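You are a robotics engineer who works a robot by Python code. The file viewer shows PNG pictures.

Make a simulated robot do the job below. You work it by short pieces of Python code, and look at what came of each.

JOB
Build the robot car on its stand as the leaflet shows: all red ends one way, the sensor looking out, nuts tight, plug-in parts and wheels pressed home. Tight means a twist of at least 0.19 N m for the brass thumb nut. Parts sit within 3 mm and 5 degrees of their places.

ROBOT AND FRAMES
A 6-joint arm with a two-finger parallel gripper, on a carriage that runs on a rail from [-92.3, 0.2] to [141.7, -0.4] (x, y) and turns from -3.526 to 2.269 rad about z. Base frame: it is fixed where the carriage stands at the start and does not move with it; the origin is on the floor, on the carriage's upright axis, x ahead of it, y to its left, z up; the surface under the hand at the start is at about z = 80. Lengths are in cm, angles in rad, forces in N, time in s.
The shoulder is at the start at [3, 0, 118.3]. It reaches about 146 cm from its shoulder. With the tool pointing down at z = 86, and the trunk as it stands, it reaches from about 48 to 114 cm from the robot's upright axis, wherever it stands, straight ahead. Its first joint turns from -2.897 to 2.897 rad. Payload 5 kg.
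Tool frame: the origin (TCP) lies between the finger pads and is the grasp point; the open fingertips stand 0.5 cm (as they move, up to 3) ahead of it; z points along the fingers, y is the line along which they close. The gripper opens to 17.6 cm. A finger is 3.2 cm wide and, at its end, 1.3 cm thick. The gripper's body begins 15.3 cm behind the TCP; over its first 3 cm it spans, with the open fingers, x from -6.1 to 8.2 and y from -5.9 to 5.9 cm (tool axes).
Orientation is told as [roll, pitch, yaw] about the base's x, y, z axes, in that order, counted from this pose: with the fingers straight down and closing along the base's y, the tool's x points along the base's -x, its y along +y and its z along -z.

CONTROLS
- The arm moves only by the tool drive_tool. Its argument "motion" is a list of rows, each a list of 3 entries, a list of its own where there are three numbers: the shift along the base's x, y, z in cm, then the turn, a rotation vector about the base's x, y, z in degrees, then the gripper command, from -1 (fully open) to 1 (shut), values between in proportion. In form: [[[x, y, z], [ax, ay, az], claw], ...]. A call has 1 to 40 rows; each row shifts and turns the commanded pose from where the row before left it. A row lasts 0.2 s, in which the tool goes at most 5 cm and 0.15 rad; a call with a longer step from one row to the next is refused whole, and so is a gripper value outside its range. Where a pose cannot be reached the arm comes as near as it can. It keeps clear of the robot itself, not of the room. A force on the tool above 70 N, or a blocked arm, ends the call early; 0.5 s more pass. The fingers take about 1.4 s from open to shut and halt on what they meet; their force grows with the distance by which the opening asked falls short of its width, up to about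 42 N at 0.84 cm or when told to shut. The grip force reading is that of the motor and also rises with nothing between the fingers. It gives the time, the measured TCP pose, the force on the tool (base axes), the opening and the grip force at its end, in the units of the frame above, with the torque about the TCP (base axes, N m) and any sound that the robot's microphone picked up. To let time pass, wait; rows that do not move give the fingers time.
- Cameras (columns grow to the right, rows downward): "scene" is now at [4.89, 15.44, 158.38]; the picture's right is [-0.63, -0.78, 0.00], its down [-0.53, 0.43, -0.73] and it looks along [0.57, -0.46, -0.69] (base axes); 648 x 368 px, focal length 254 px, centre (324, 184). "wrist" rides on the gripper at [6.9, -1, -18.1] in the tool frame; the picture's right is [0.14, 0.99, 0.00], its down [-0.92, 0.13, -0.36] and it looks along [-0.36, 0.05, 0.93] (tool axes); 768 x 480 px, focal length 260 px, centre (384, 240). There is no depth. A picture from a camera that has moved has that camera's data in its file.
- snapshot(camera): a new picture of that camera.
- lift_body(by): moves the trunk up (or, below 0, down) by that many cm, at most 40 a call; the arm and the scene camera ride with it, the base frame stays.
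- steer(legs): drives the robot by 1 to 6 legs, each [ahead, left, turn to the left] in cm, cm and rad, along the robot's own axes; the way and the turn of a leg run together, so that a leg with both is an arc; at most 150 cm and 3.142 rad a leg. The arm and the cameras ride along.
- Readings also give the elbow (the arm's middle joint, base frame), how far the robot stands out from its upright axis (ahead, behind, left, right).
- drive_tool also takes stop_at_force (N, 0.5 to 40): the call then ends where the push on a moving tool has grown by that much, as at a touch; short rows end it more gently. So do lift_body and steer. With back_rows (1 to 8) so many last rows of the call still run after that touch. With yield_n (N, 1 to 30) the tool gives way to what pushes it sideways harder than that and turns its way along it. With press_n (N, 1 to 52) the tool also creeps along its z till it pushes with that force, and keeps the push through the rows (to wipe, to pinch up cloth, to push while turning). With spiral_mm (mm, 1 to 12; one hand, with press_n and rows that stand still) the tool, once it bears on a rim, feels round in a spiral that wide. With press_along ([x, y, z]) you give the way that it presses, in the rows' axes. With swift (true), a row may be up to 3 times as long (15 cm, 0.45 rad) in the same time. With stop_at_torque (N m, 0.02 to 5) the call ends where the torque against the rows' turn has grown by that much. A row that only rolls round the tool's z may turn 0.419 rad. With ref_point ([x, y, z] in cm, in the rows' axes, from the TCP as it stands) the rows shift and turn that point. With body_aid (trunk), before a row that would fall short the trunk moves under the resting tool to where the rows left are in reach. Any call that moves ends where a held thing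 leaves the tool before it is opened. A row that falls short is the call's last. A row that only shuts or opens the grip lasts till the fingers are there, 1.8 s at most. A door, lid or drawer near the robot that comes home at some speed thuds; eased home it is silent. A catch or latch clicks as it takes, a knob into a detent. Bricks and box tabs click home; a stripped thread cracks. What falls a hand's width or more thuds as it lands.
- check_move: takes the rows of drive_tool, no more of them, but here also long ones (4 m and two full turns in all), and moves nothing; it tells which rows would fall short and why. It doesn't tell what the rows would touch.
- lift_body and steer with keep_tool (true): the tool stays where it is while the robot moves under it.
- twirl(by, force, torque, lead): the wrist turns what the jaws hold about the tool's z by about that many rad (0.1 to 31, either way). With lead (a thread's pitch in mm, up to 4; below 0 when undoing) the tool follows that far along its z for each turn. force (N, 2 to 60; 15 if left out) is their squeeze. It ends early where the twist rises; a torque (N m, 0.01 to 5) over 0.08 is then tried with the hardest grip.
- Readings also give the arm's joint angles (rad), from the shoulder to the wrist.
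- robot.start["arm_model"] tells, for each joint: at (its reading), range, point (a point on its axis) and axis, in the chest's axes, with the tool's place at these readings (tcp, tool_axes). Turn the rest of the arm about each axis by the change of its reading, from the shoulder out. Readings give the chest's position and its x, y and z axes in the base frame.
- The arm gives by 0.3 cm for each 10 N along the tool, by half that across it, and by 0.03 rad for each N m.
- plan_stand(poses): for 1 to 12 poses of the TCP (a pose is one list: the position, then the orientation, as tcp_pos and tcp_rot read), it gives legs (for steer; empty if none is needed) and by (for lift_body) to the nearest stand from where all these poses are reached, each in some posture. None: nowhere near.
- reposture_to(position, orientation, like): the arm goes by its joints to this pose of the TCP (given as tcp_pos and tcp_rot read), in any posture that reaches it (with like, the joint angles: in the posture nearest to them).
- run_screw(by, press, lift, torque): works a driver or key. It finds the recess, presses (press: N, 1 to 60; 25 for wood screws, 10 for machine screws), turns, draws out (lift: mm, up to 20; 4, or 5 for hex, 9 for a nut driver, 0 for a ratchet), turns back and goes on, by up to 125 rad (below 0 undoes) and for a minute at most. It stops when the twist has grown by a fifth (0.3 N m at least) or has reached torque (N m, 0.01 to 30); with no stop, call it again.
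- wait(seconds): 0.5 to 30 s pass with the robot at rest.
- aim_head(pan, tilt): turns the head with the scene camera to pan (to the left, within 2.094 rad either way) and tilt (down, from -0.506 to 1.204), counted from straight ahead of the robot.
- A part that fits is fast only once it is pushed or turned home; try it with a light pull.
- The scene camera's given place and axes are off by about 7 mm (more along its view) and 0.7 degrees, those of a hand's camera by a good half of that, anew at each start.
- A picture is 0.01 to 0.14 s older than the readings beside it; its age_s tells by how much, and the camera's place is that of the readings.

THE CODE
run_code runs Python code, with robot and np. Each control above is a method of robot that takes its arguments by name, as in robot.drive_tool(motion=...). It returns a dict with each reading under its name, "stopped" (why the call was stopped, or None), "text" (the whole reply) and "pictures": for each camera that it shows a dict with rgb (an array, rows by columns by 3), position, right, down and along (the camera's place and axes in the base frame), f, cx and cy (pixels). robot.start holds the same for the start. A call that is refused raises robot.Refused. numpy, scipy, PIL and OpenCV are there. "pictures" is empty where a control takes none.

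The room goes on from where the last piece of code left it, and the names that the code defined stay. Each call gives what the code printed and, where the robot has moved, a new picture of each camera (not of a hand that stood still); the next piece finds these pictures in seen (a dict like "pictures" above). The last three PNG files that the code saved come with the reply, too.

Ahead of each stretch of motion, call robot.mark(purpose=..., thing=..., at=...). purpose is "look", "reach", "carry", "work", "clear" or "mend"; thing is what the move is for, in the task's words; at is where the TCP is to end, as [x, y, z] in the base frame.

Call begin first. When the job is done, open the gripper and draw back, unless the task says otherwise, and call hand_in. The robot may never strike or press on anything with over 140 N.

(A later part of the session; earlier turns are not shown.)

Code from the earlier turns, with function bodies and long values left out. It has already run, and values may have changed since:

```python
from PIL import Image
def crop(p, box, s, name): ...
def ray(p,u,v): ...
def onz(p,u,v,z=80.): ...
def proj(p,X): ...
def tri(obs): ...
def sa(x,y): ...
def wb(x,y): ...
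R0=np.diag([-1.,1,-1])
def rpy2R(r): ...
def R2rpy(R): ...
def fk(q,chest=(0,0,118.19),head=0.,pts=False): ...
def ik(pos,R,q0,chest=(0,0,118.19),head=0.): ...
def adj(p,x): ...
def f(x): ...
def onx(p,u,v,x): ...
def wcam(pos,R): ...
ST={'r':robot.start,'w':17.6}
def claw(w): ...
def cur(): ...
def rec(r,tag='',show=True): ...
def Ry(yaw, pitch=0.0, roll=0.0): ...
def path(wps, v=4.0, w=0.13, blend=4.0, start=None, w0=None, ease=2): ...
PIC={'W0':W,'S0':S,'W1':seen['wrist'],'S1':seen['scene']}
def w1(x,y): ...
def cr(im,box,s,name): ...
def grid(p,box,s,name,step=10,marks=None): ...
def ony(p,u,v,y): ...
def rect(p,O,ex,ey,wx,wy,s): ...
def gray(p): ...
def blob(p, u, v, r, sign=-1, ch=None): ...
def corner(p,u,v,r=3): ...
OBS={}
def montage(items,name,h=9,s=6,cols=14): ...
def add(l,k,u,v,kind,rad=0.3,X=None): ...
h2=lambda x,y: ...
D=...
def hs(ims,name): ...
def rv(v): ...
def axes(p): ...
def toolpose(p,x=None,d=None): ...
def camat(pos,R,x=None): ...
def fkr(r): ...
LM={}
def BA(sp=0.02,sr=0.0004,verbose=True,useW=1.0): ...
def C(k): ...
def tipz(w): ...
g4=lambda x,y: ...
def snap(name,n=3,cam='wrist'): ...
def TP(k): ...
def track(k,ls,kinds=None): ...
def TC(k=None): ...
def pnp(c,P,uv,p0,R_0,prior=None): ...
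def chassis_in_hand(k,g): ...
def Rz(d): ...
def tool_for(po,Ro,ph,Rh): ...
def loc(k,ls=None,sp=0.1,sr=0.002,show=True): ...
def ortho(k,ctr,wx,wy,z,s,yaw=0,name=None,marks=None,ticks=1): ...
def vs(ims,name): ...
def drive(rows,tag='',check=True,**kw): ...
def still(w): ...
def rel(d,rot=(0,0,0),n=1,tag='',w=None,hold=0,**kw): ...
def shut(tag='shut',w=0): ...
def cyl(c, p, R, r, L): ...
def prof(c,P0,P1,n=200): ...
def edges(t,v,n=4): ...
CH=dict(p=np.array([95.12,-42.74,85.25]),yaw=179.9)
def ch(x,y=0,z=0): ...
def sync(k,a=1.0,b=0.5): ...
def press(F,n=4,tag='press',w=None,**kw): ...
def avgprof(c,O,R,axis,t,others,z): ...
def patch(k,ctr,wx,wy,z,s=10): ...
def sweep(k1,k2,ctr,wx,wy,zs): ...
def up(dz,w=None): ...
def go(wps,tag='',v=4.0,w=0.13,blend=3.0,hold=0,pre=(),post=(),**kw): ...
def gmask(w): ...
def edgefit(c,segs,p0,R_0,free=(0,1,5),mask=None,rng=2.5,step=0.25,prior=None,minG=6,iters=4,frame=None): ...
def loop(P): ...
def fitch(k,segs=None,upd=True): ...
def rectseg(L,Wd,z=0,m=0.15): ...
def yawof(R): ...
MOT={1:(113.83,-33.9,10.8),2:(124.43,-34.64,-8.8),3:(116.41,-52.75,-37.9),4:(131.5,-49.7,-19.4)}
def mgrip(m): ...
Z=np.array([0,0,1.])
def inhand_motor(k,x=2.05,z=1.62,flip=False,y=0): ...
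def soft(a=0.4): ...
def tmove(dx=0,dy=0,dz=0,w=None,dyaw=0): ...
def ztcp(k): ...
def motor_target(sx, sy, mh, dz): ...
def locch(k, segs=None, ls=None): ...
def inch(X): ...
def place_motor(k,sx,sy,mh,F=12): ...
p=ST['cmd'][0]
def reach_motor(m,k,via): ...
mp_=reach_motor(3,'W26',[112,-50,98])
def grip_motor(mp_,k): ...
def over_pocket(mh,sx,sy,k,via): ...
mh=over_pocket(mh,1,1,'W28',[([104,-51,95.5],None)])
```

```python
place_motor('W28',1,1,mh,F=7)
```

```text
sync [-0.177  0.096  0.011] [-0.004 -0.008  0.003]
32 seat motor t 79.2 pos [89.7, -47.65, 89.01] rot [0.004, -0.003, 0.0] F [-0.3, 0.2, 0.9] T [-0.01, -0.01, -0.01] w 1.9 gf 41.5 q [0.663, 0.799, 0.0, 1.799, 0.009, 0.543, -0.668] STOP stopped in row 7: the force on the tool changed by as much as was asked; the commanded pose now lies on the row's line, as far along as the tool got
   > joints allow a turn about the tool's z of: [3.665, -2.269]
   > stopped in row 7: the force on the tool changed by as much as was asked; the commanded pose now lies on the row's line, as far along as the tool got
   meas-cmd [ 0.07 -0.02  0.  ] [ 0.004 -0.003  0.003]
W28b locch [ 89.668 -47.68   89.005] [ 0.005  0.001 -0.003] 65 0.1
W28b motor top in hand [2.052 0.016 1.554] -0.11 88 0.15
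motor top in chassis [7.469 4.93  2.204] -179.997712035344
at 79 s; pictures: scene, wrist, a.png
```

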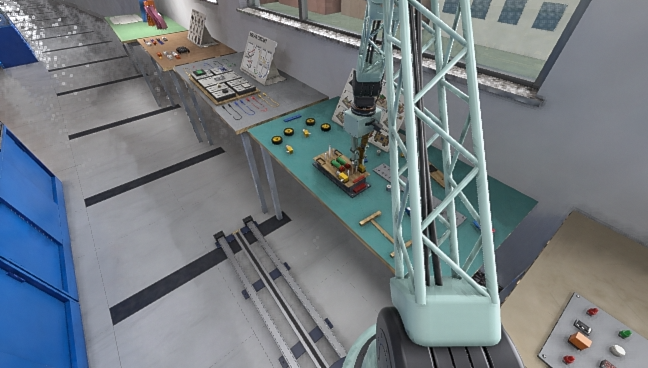

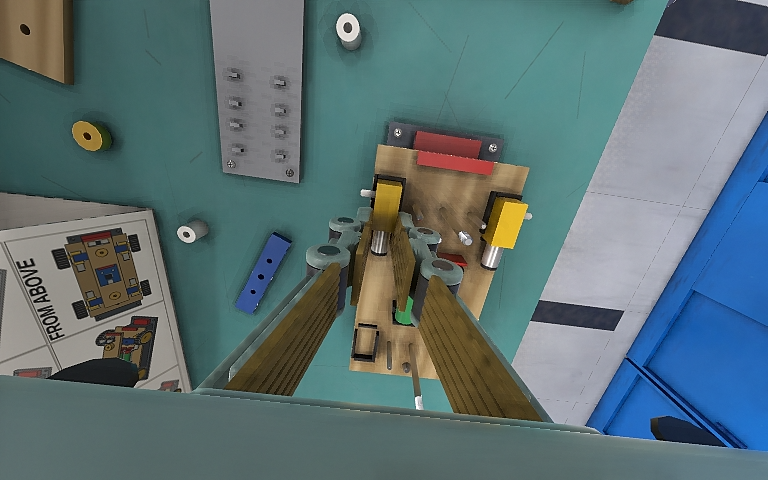

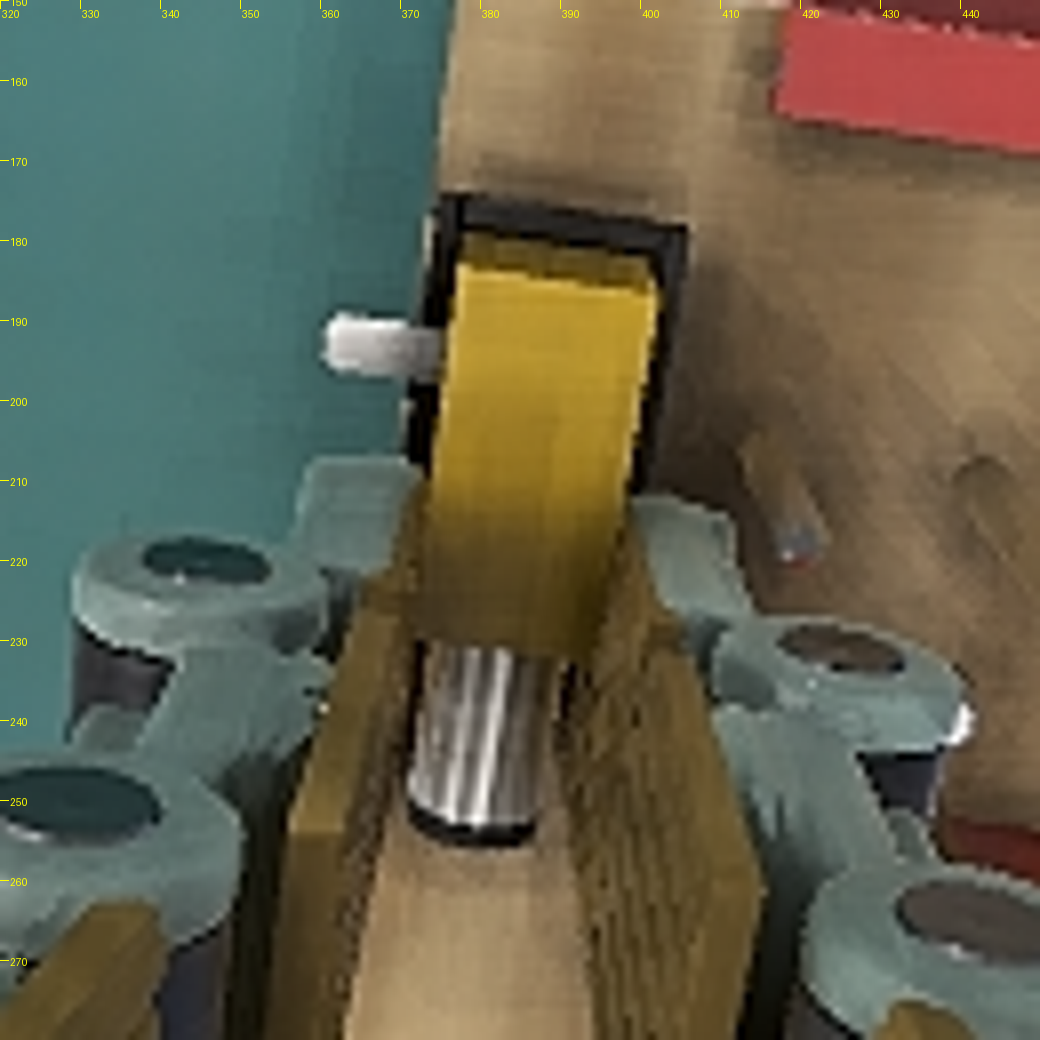

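```python
def release_motor(k,dx=1.5):
    sync(k,a=0.7)
    p=ST['cmd'][0];sy=np.sign(p[1]-CH['p'][1])
    robot.mark(purpose='clear',thing='motor',at=(p+8.3*Z).tolist())
    r=go([(p+[0,0.1*sy,4],None,2.7),(p+[dx,0,8.3],None,3.2)],'release',pre=[still(2.5)],blend=1.5);soft(0.3)
release_motor('W28b')
robot.mark(purpose='reach',thing='motor',at=mgrip(2).tolist())
def steer(d):
    r0=ST['r'];r=rec(robot.steer(legs=[[d,0,0]]),'steer');print(r['robot x, y, heading'],r['chest position'],r['chest axes'])
    h=lambda r:np.arctan2(r['chest axes'][0][1],r['chest axes'][0][0])
    ST['cmd']=(np.array(r['tcp_pos']),rv([0,0,h(r)-h(r0)])@ST['cmd'][1]);return r
steer(30)
snap('W29')
Image.fromarray(PIC['W29']['rgb']).resize((1536,960),Image.BICUBIC).save('a.png')
```

```text
sync [ 0.036 -0.054 -0.005] [0.005 0.001 0.   ]
33 release t 81.1 pos [91.24, -47.56, 97.4] rot [0.0, -0.006, 0.001] F [0.4, 0.2, -0.6] T [0.02, 0.01, 0.03] w 3.16 gf 0.0 q [0.651, 0.712, 0.0, 1.752, 0.007, 0.675, -0.653]  
   > joints allow a turn about the tool's z of: [3.665, -2.269]
   meas-cmd [0.08 0.1  0.09] [-0.003 -0.007  0.004]
34 steer t 83.3 pos [120.99, -47.5, 97.4] rot [0.0, -0.004, 0.001] F [-0.1, 0.0, -0.7] T [0.01, -0.01, 0.01] w 3.16 gf 0.1 q [0.651, 0.712, 0.0, 1.752, 0.007, 0.675, -0.653]  
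[55.11, -0.1, 0.003] [54.81, -0.08, 118.26] [[1.0, 0.0035, 0.0], [-0.0035, 1.0, 0.0], [0.0, 0.0, 1.0]]
at 83 s; pictures: scene, wrist, a.png
```

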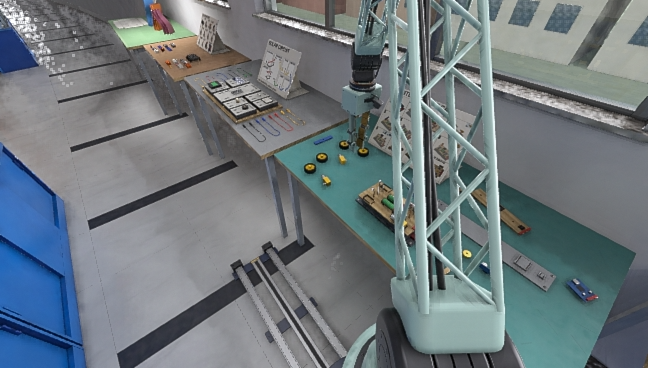

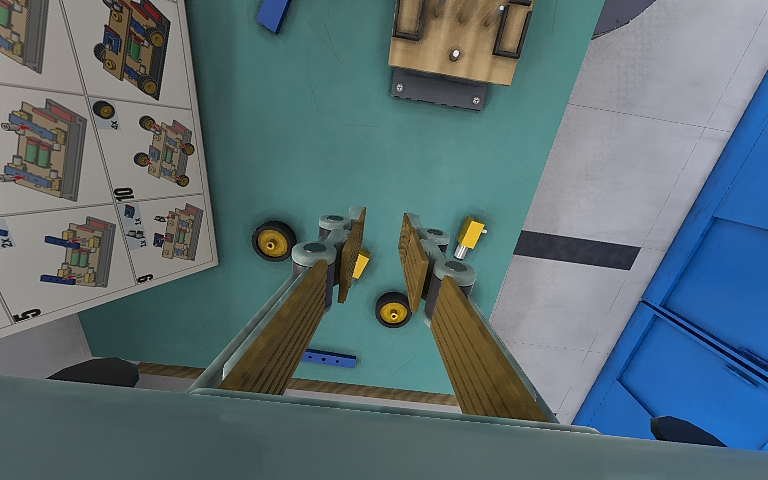

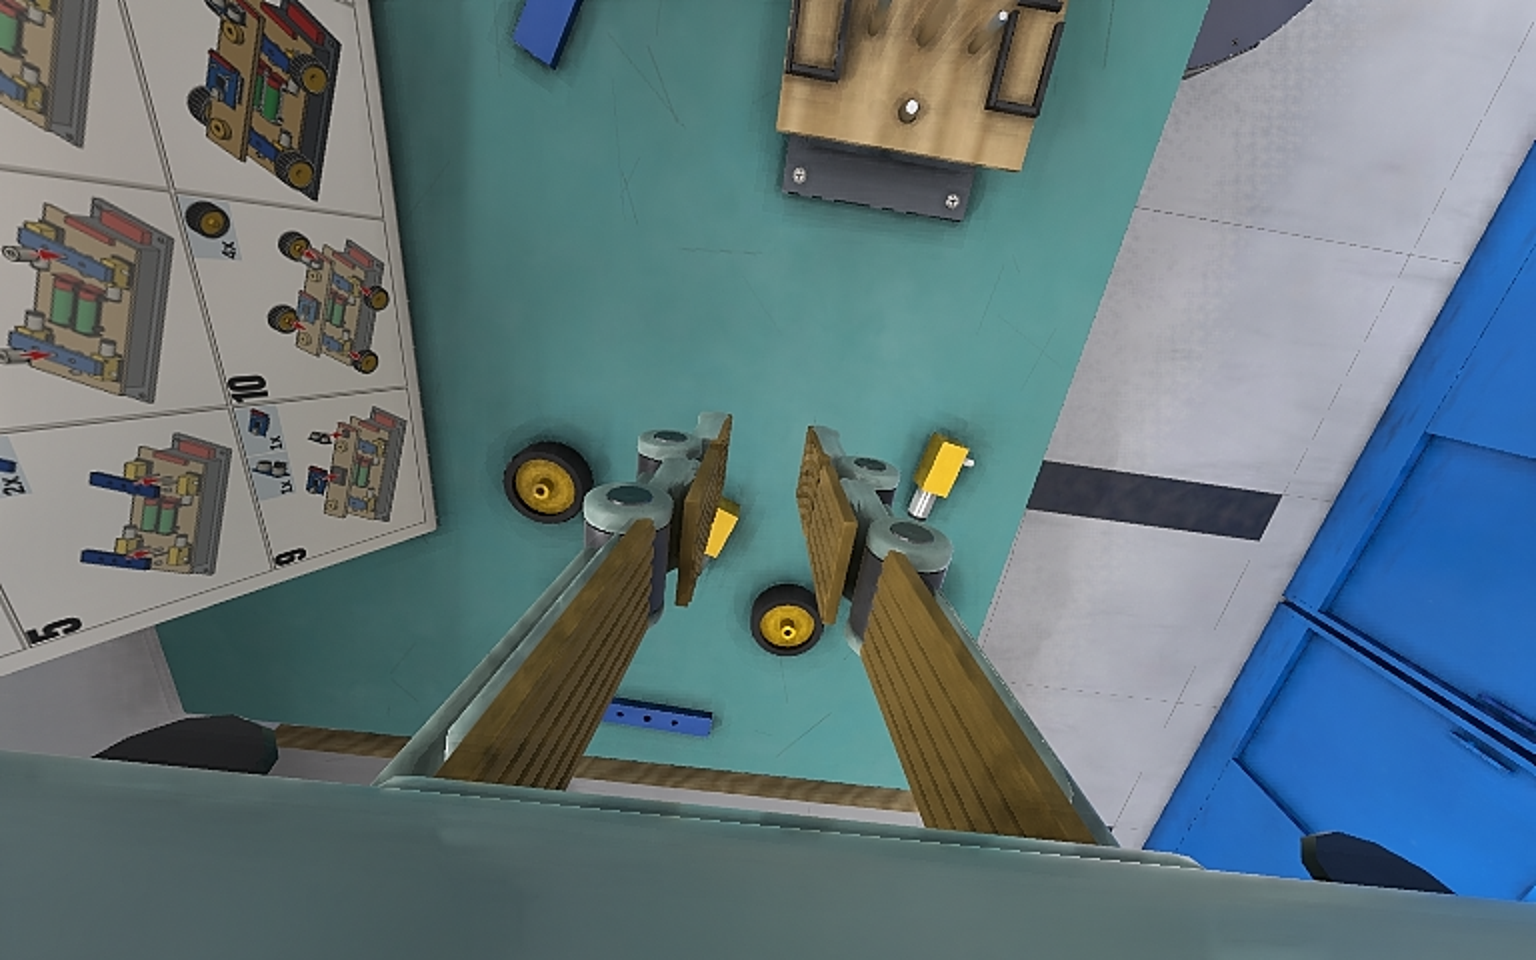

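```python
# stand's rear screws as new fixed landmarks
D['ss3']=('b',.4,{});D['ss4']=('b',.4,{})
it=[]
for k,a,b in [('W18',None,None)]:
    pass
LM['ss3']=np.array([108.3,-47.5,80.68]);LM['ss4']=np.array([108.3,-38.25,80.68])
pos,R=locch('W29');print(toolpose(PIC['W29'])[0])
for k in ['W18','W19','W23','W29']: it+=track(k,['ss3','ss4'])
it+=track('W26',['ss3','b1m','b1b']);it+=track('W29',['pinR'])
montage(it,'b.png')
sync('W29')
for k in ['W29']:
    p,R,inf=edgefit(C(k),rectseg(3.7,1.9),np.array([*MOT[2][:2],82.02]),Rz(MOT[2][2]),step=0.1,rng=1.8);print(k,p,round(yawof(R),1),inf['med'])
mp_=reach_motor(2,'W30',[125.5,-37,92])
```

```text
W29 locch [120.839 -47.636  97.389] [ 0.004 -0.004 -0.003] 60 0.11
[120.955 -47.541  97.383]
   sync [-0.151 -0.136 -0.011] [ 0.001 -0.005 -0.001]
W29 [124.382 -34.694  82.02 ] -9.1 0.1
35 to motor 2 t 85.3 pos [126.72, -34.91, 83.7] rot [-0.001, 0.003, -0.152] F [-1.0, 0.0, -0.1] T [-0.07, -0.02, 0.0] w 3.37 gf 0.0 q [0.471, 0.862, 0.0, 1.822, -0.002, 0.457, -0.316]  
   > joints allow a turn about the tool's z of: [3.316, -2.618]
   meas-cmd [0.26 0.04 0.06] [-0.001  0.003  0.002]
W30 motor top in hand [ 2.236 -0.113  1.649] 0.33 98 0.1
at 85 s; pictures: scene, wrist, b.png, a.png
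```

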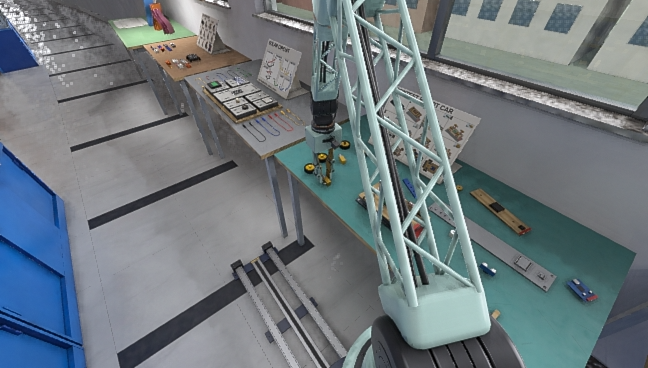

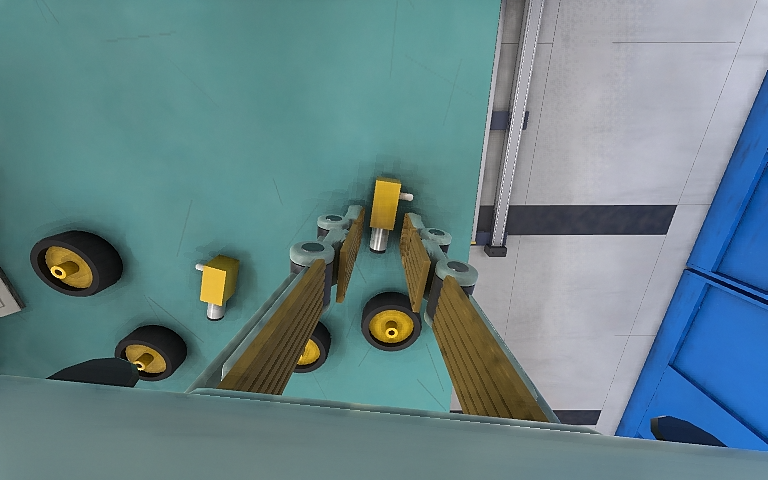

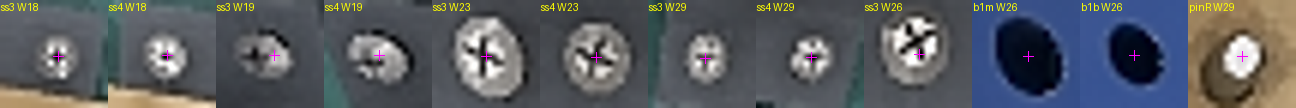

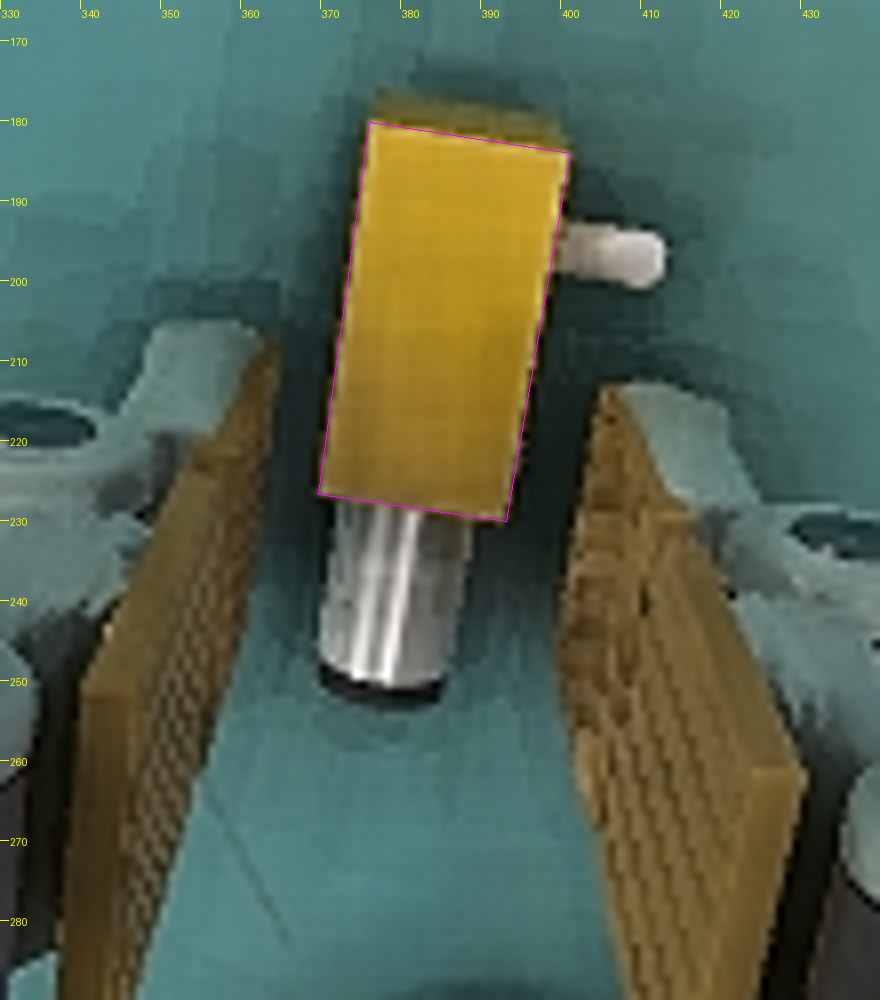

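```python
for key in [('ss3','W19'),('ss4','W19'),('ss3','W26')]: OBS.pop(key)
mh=grip_motor(mp_,'W31')
mh=over_pocket(mh,-1,1,'W32',[([115,-45,97],Ry(-95))])
```

```text
36 grip motor t 85.9 pos [126.45, -35.06, 83.68] rot [0.001, 0.001, -0.152] F [0.3, 0.0, -0.7] T [0.02, 0.02, -0.01] w 1.91 gf 41.2 q [0.475, 0.86, 0.0, 1.827, -0.002, 0.454, -0.319]  
   > joints allow a turn about the tool's z of: [3.316, -2.618]
   meas-cmd [ 0.09 -0.04  0.05] [0.001 0.001 0.002]
W31 motor top in hand [2.035 0.013 1.614] 0.67 88 0.15
37 motor over pocket t 92.2 pos [100.69, -47.47, 90.38] rot [0.003, -0.007, 3.142] F [-0.4, 0.1, 0.3] T [-0.03, -0.05, 0.01] w 1.91 gf 41.7 q [0.838, 0.668, 0.0, 2.129, -0.019, 0.347, 2.327]  
   > joints allow a turn about the tool's z of: [0.698, -5.236]
   meas-cmd [0.14 0.19 0.12] [-0.003  0.007  0.004]
W32 locch [100.527 -47.407  90.427] [ 0.003 -0.007  3.138] 107 0.11
W32 motor top in hand [2.035 0.    1.614] 1.34 94 0.2
motor top in chassis [-7.466  4.648  3.548] -0.024307206425788763
at 92 s; pictures: scene, wrist, a.png
```

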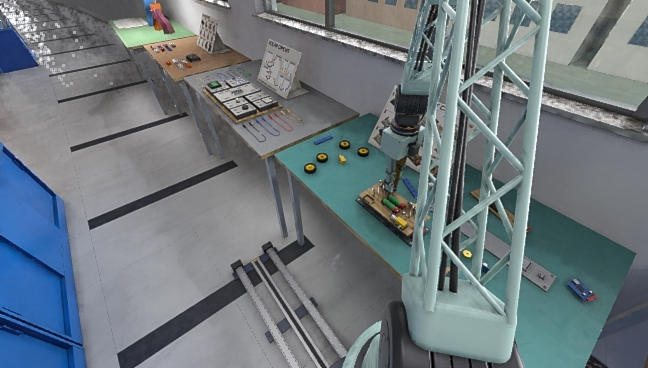

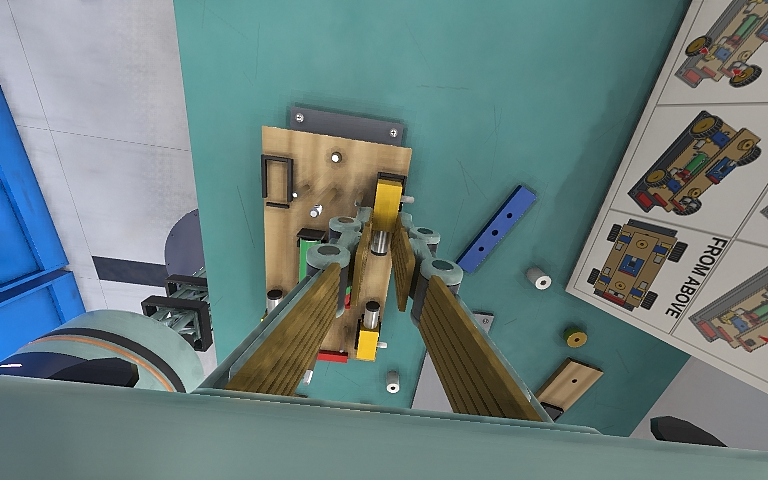

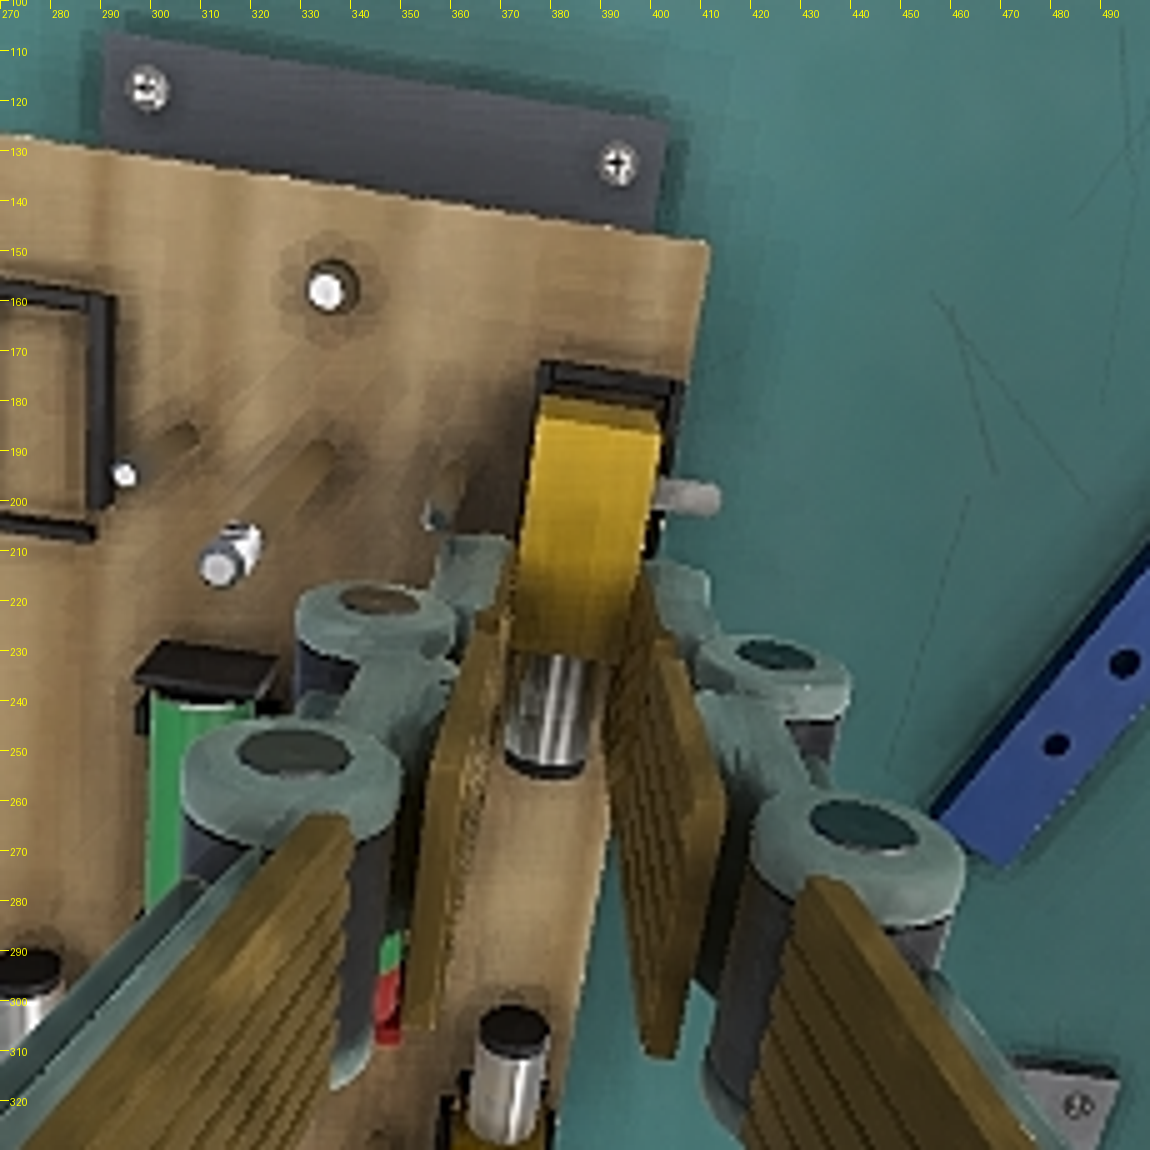

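```python
place_motor('W32',-1,1,mh,F=7)
```

```text
sync [-0.021  0.257  0.163] [-0.003  0.007 -0.   ]
38 seat motor t 93.8 pos [100.64, -47.92, 89.58] rot [0.002, 0.003, -3.14] F [0.5, 0.9, 1.5] T [-0.05, 0.01, 0.02] w 1.91 gf 41.8 q [0.846, 0.682, 0.0, 2.128, 0.009, 0.33, 2.29] STOP stopped in row 6: the force on the tool changed by as much as was asked; the commanded pose now lies on the row's line, as far along as the tool got
   > joints allow a turn about the tool's z of: [0.698, -5.236]
   > stopped in row 6: the force on the tool changed by as much as was asked; the commanded pose now lies on the row's line, as far along as the tool got
   meas-cmd [ 0.09 -0.26  0.  ] [-0.002 -0.003  0.005]
W32b locch [100.563 -47.829  89.571] [0.001 0.004 3.138] 114 0.19
W32b motor top in hand [2.034 0.    1.614] 1.16 92 0.18
motor top in chassis [-7.521  5.066  2.716] 0.007917410531405267
at 94 s; pictures: scene, wrist, a.png
```

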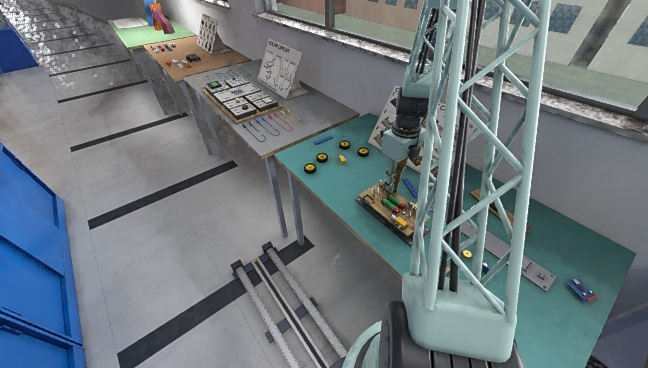

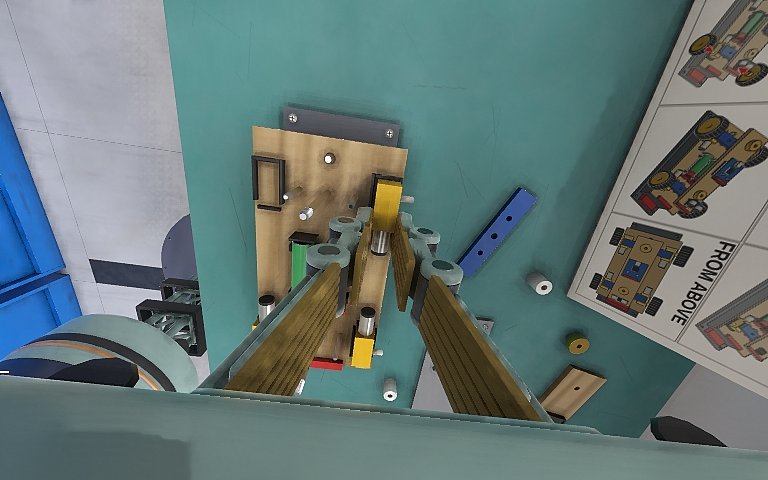

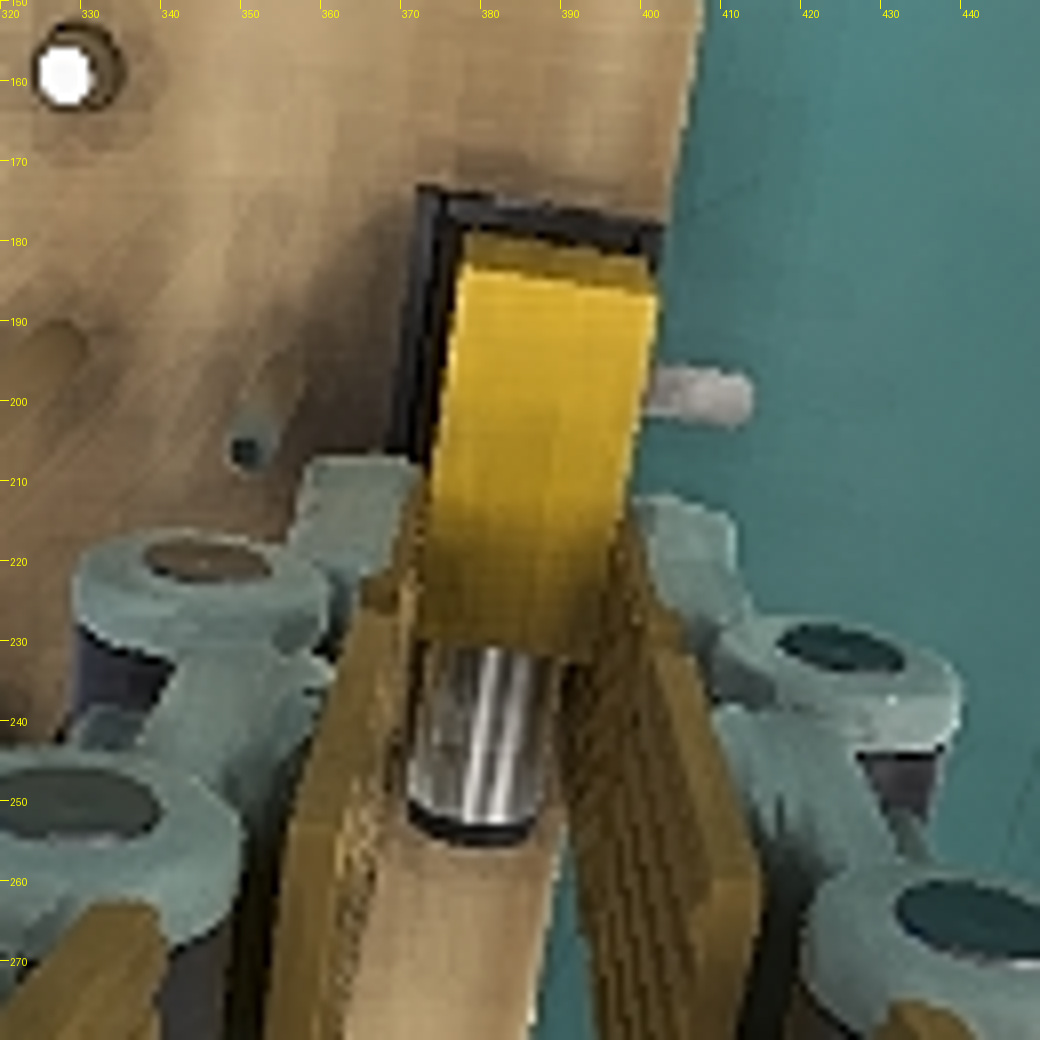

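```python
robot.mark(purpose='mend',thing='motor',at=motor_target(-1,1,(np.array([2.035,0,1.614]),R0),0)[0].tolist())
sync('W32b',b=0)
r=rel([0,0.15,0.06],n=1,tag='trim')
snap('W32c');pos,R=locch('W32c');print(inch(pos+R@mh[0]))
```

```text
sync [ 0.015 -0.164 -0.009] [-0.001 -0.004  0.   ]
39 trim t 94.4 pos [100.62, -47.82, 89.69] rot [0.004, 0.003, -3.14] F [-0.7, -0.1, 0.6] T [-0.04, -0.01, 0.03] w 1.91 gf 41.8 q [0.845, 0.679, 0.0, 2.131, 0.007, 0.328, 2.293]  
   > joints allow a turn about the tool's z of: [0.698, -5.236]
   meas-cmd [ 0.06 -0.14  0.06] [-0.004 -0.003  0.005]
W32c locch [100.551 -47.683  89.682] [0.001 0.004 3.138] 111 0.1
[-7.51   4.921  2.827]
at 94 s; pictures: scene, wrist
```

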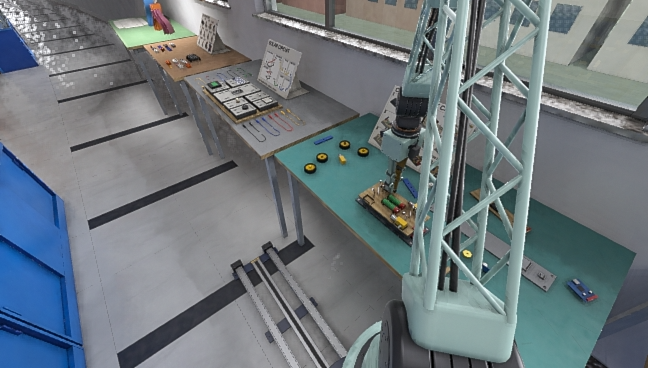

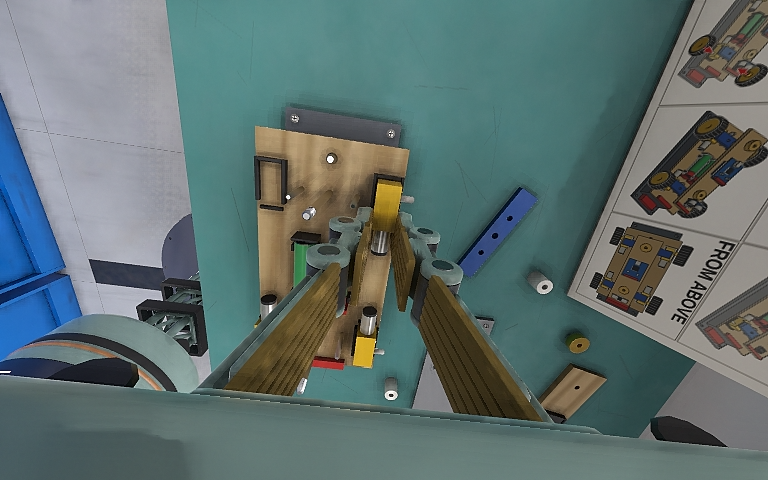

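```python
robot.mark(purpose='carry',thing='motor',at=motor_target(-1,1,(np.array([2.035,0,1.614]),R0),0)[0].tolist())
r=rel([0,0.01,-1.05],n=5,tag='seat',stop_at_force=7)
snap('W32d');pos,R=locch('W32d');print(inch(pos+R@mh[0]))
grid(PIC['W32d'],(320,150,450,280),8,'a.png')
```

```text
40 seat t 95.7 pos [100.6, -47.65, 89.2] rot [0.002, 0.003, -3.14] F [-0.9, 0.4, 0.6] T [0.02, -0.02, -0.03] w 1.91 gf 41.9 q [0.845, 0.688, 0.0, 2.131, 0.009, 0.321, 2.292] STOP stopped in row 4: the force on the tool changed by as much as was asked; the commanded pose now lies on the row's line, as far along as the tool got
   > joints allow a turn about the tool's z of: [0.698, -5.236]
   > stopped in row 4: the force on the tool changed by as much as was asked; the commanded pose now lies on the row's line, as far along as the tool got
   meas-cmd [0.04 0.02 0.  ] [-0.002 -0.003  0.005]
W32d locch [100.548 -47.648  89.155] [0.003 0.002 3.139] 119 0.12
[-7.503  4.887  2.296]
at 96 s; pictures: scene, wrist, a.png
```

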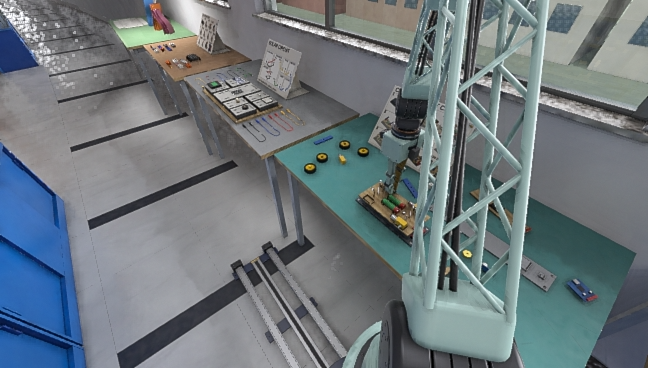

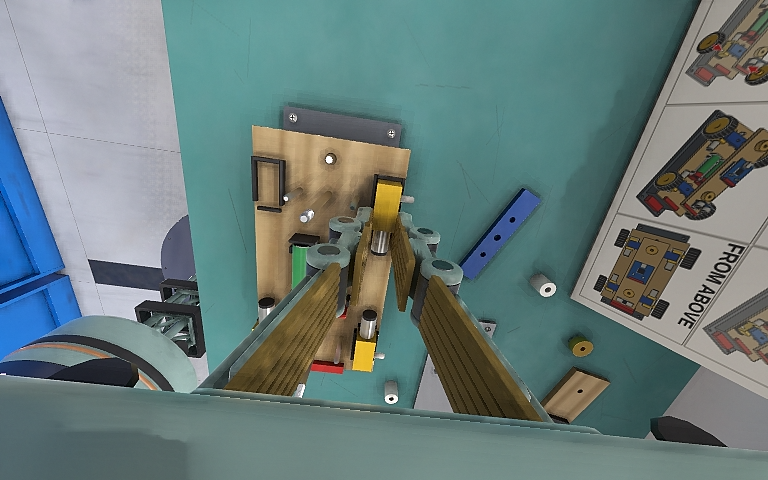

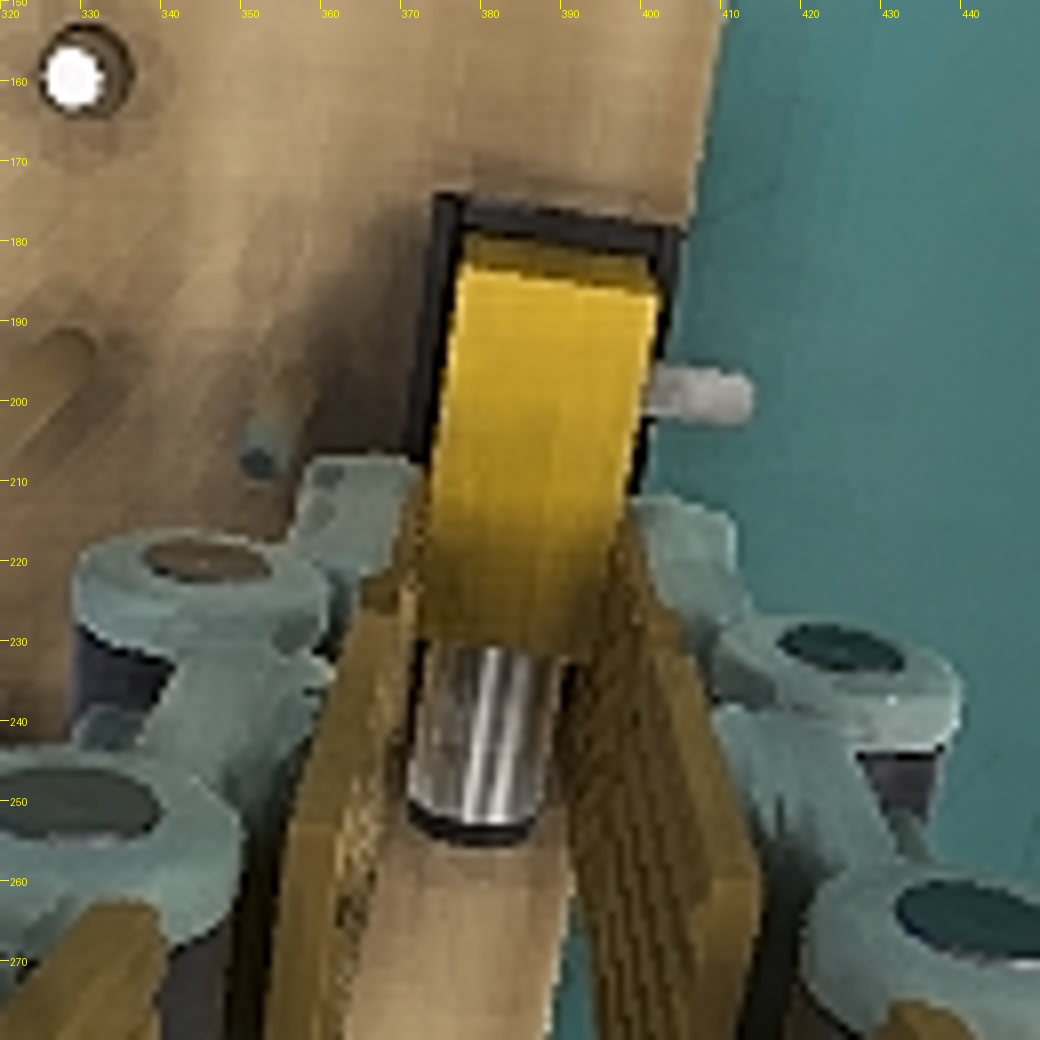

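```python
release_motor('W32d',dx=0.0)
for k in ['W30']:
    p,R,inf=edgefit(C(k),rectseg(3.7,1.9),np.array([*MOT[4][:2],82.02]),Rz(MOT[4][2]),step=0.1,rng=2.5);print(k,p,round(yawof(R),1),inf['med'])
g=mgrip(4);robot.mark(purpose='reach',thing='motor',at=g.tolist())
r=go([([116,-49,97.5],Ry(-100),3.4),(g+[-1,0,9],Ry(MOT[4][2]),3.4),(g+5*Z,None,None),(g,None,None)],'to motor 4');soft(0.4)
snap('W33');mp_=inhand_motor('W33',z=ztcp('W33')-82.02)
Image.fromarray(PIC['W33']['rgb']).resize((1536,960),Image.BICUBIC).save('a.png')
```

```text
sync [-0.015  0.027 -0.045] [-0.003 -0.002  0.001]
41 release t 98.0 pos [100.8, -47.49, 97.53] rot [-0.002, -0.001, -3.14] F [-0.6, 1.3, 0.3] T [-0.01, -0.03, 0.0] w 3.45 gf 0.1 q [0.841, 0.567, 0.0, 2.103, 0.0, 0.473, 2.304]  
   > joints allow a turn about the tool's z of: [0.698, -5.236]
   meas-cmd [0.25 0.17 0.06] [0.003 0.002 0.005]
W30 [131.401 -49.708  82.02 ] -19.2 0.1
42 to motor 4 t 103.7 pos [133.39, -50.48, 83.6] rot [-0.003, -0.001, -0.338] F [0.5, 0.2, 0.1] T [0.01, 0.03, 0.0] w 3.37 gf 0.0 q [0.592, 0.995, 0.0, 1.445, -0.002, 0.702, -0.25]  
   > joints allow a turn about the tool's z of: [3.142, -2.618]
   meas-cmd [-0.04 -0.1  -0.04] [-0.003  0.     0.001]
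W33 motor top in hand [2.138 0.108 1.583] 0.05 98 0.1
at 104 s; pictures: scene, wrist, a.png
```

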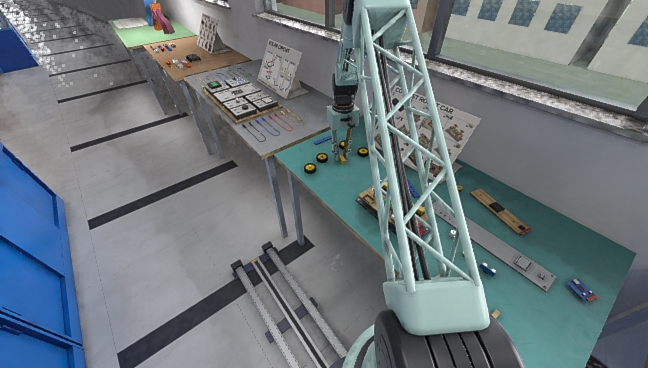

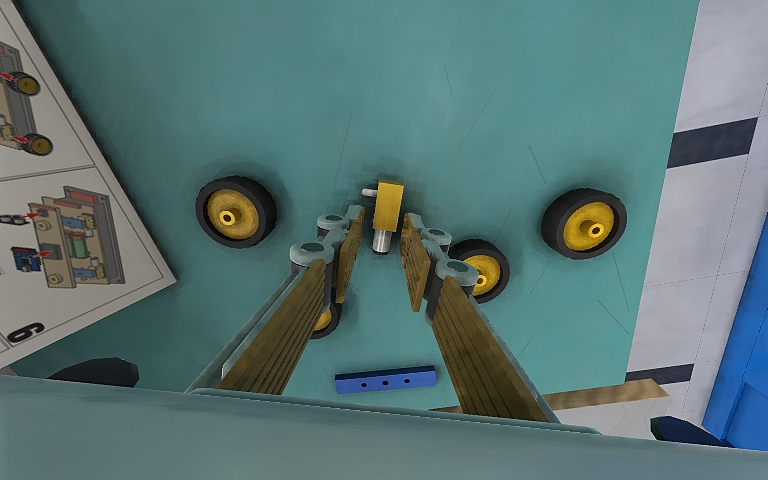

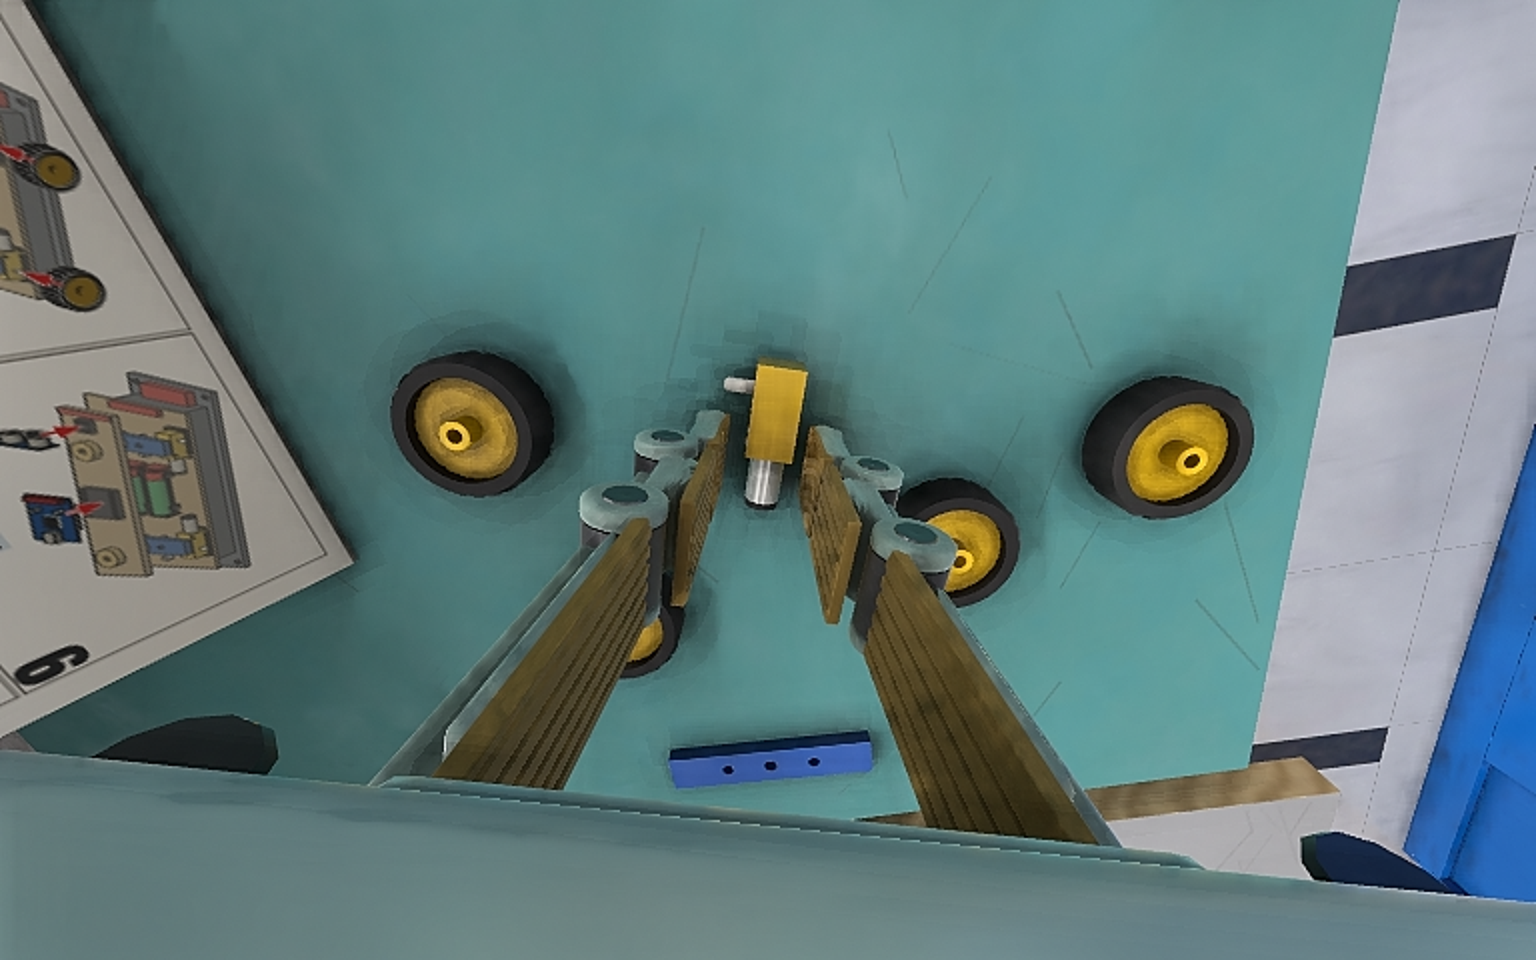

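```python
mh=grip_motor(mp_,'W34')
m_=over_pocket(mh,-1,-1,'W35',[([118,-41,97],Ry(-100))])
sync('W35',a=0.7,b=0.3)
pt,Rt_=motor_target(-1,-1,mh,0.68)
r=go([(pt,Rt_,None)],'trim',v=0.3)
snap('W35b');pos,R=locch('W35b');print(inch(pos+R@mh[0]),yawof(R@R0)-CH['yaw'])
```

```text
43 grip motor t 104.3 pos [133.32, -50.35, 83.79] rot [-0.004, -0.003, -0.338] F [0.1, 0.3, 0.3] T [0.0, -0.01, 0.01] w 1.88 gf 41.6 q [0.592, 0.991, 0.0, 1.45, -0.003, 0.695, -0.25]  
   > joints allow a turn about the tool's z of: [3.142, -2.618]
   meas-cmd [-0.05 -0.06  0.13] [-0.005 -0.002  0.001]
W34 motor top in hand [ 2.056 -0.001  1.67 ] 0.31 89 0.19
44 motor over pocket t 110.2 pos [100.48, -37.83, 90.3] rot [-0.007, -0.003, -3.14] F [0.1, 0.8, 0.4] T [-0.04, -0.04, -0.03] w 1.88 gf 41.4 q [0.731, 0.627, 0.0, 2.278, 0.016, 0.244, 2.396]  
   > joints allow a turn about the tool's z of: [0.524, -5.411]
   meas-cmd [-0.08  0.03 -0.02] [0.007 0.003 0.005]
W35 locch [100.401 -38.081  90.657] [-0.058  0.011  3.141] 85 0.1
W35 motor top in hand [ 2.056 -0.006  1.67 ] 0.73 95 0.2
motor top in chassis [-7.358 -4.79   3.763] 0.1493546435941937
   sync [-0.16  -0.217  0.337] [ 0.058 -0.011  0.003]
45 trim t 111.4 pos [100.67, -37.75, 89.48] rot [0.012, -0.007, 3.137] F [-0.9, 0.6, -0.1] T [0.01, 0.06, -0.01] w 1.88 gf 41.8 q [0.719, 0.639, 0.0, 2.285, -0.065, 0.216, 2.496]  
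   > joints allow a turn about the tool's z of: [0.524, -5.411]
   meas-cmd [ 0.11  0.11 -0.32] [-0.012  0.007 -0.001]
W35b locch [100.656 -37.778  89.563] [ 0.012 -0.007  3.134] 77 0.19
[-7.584 -4.958  2.629] -0.22284801120522957
at 111 s; pictures: scene, wrist, a.png
```

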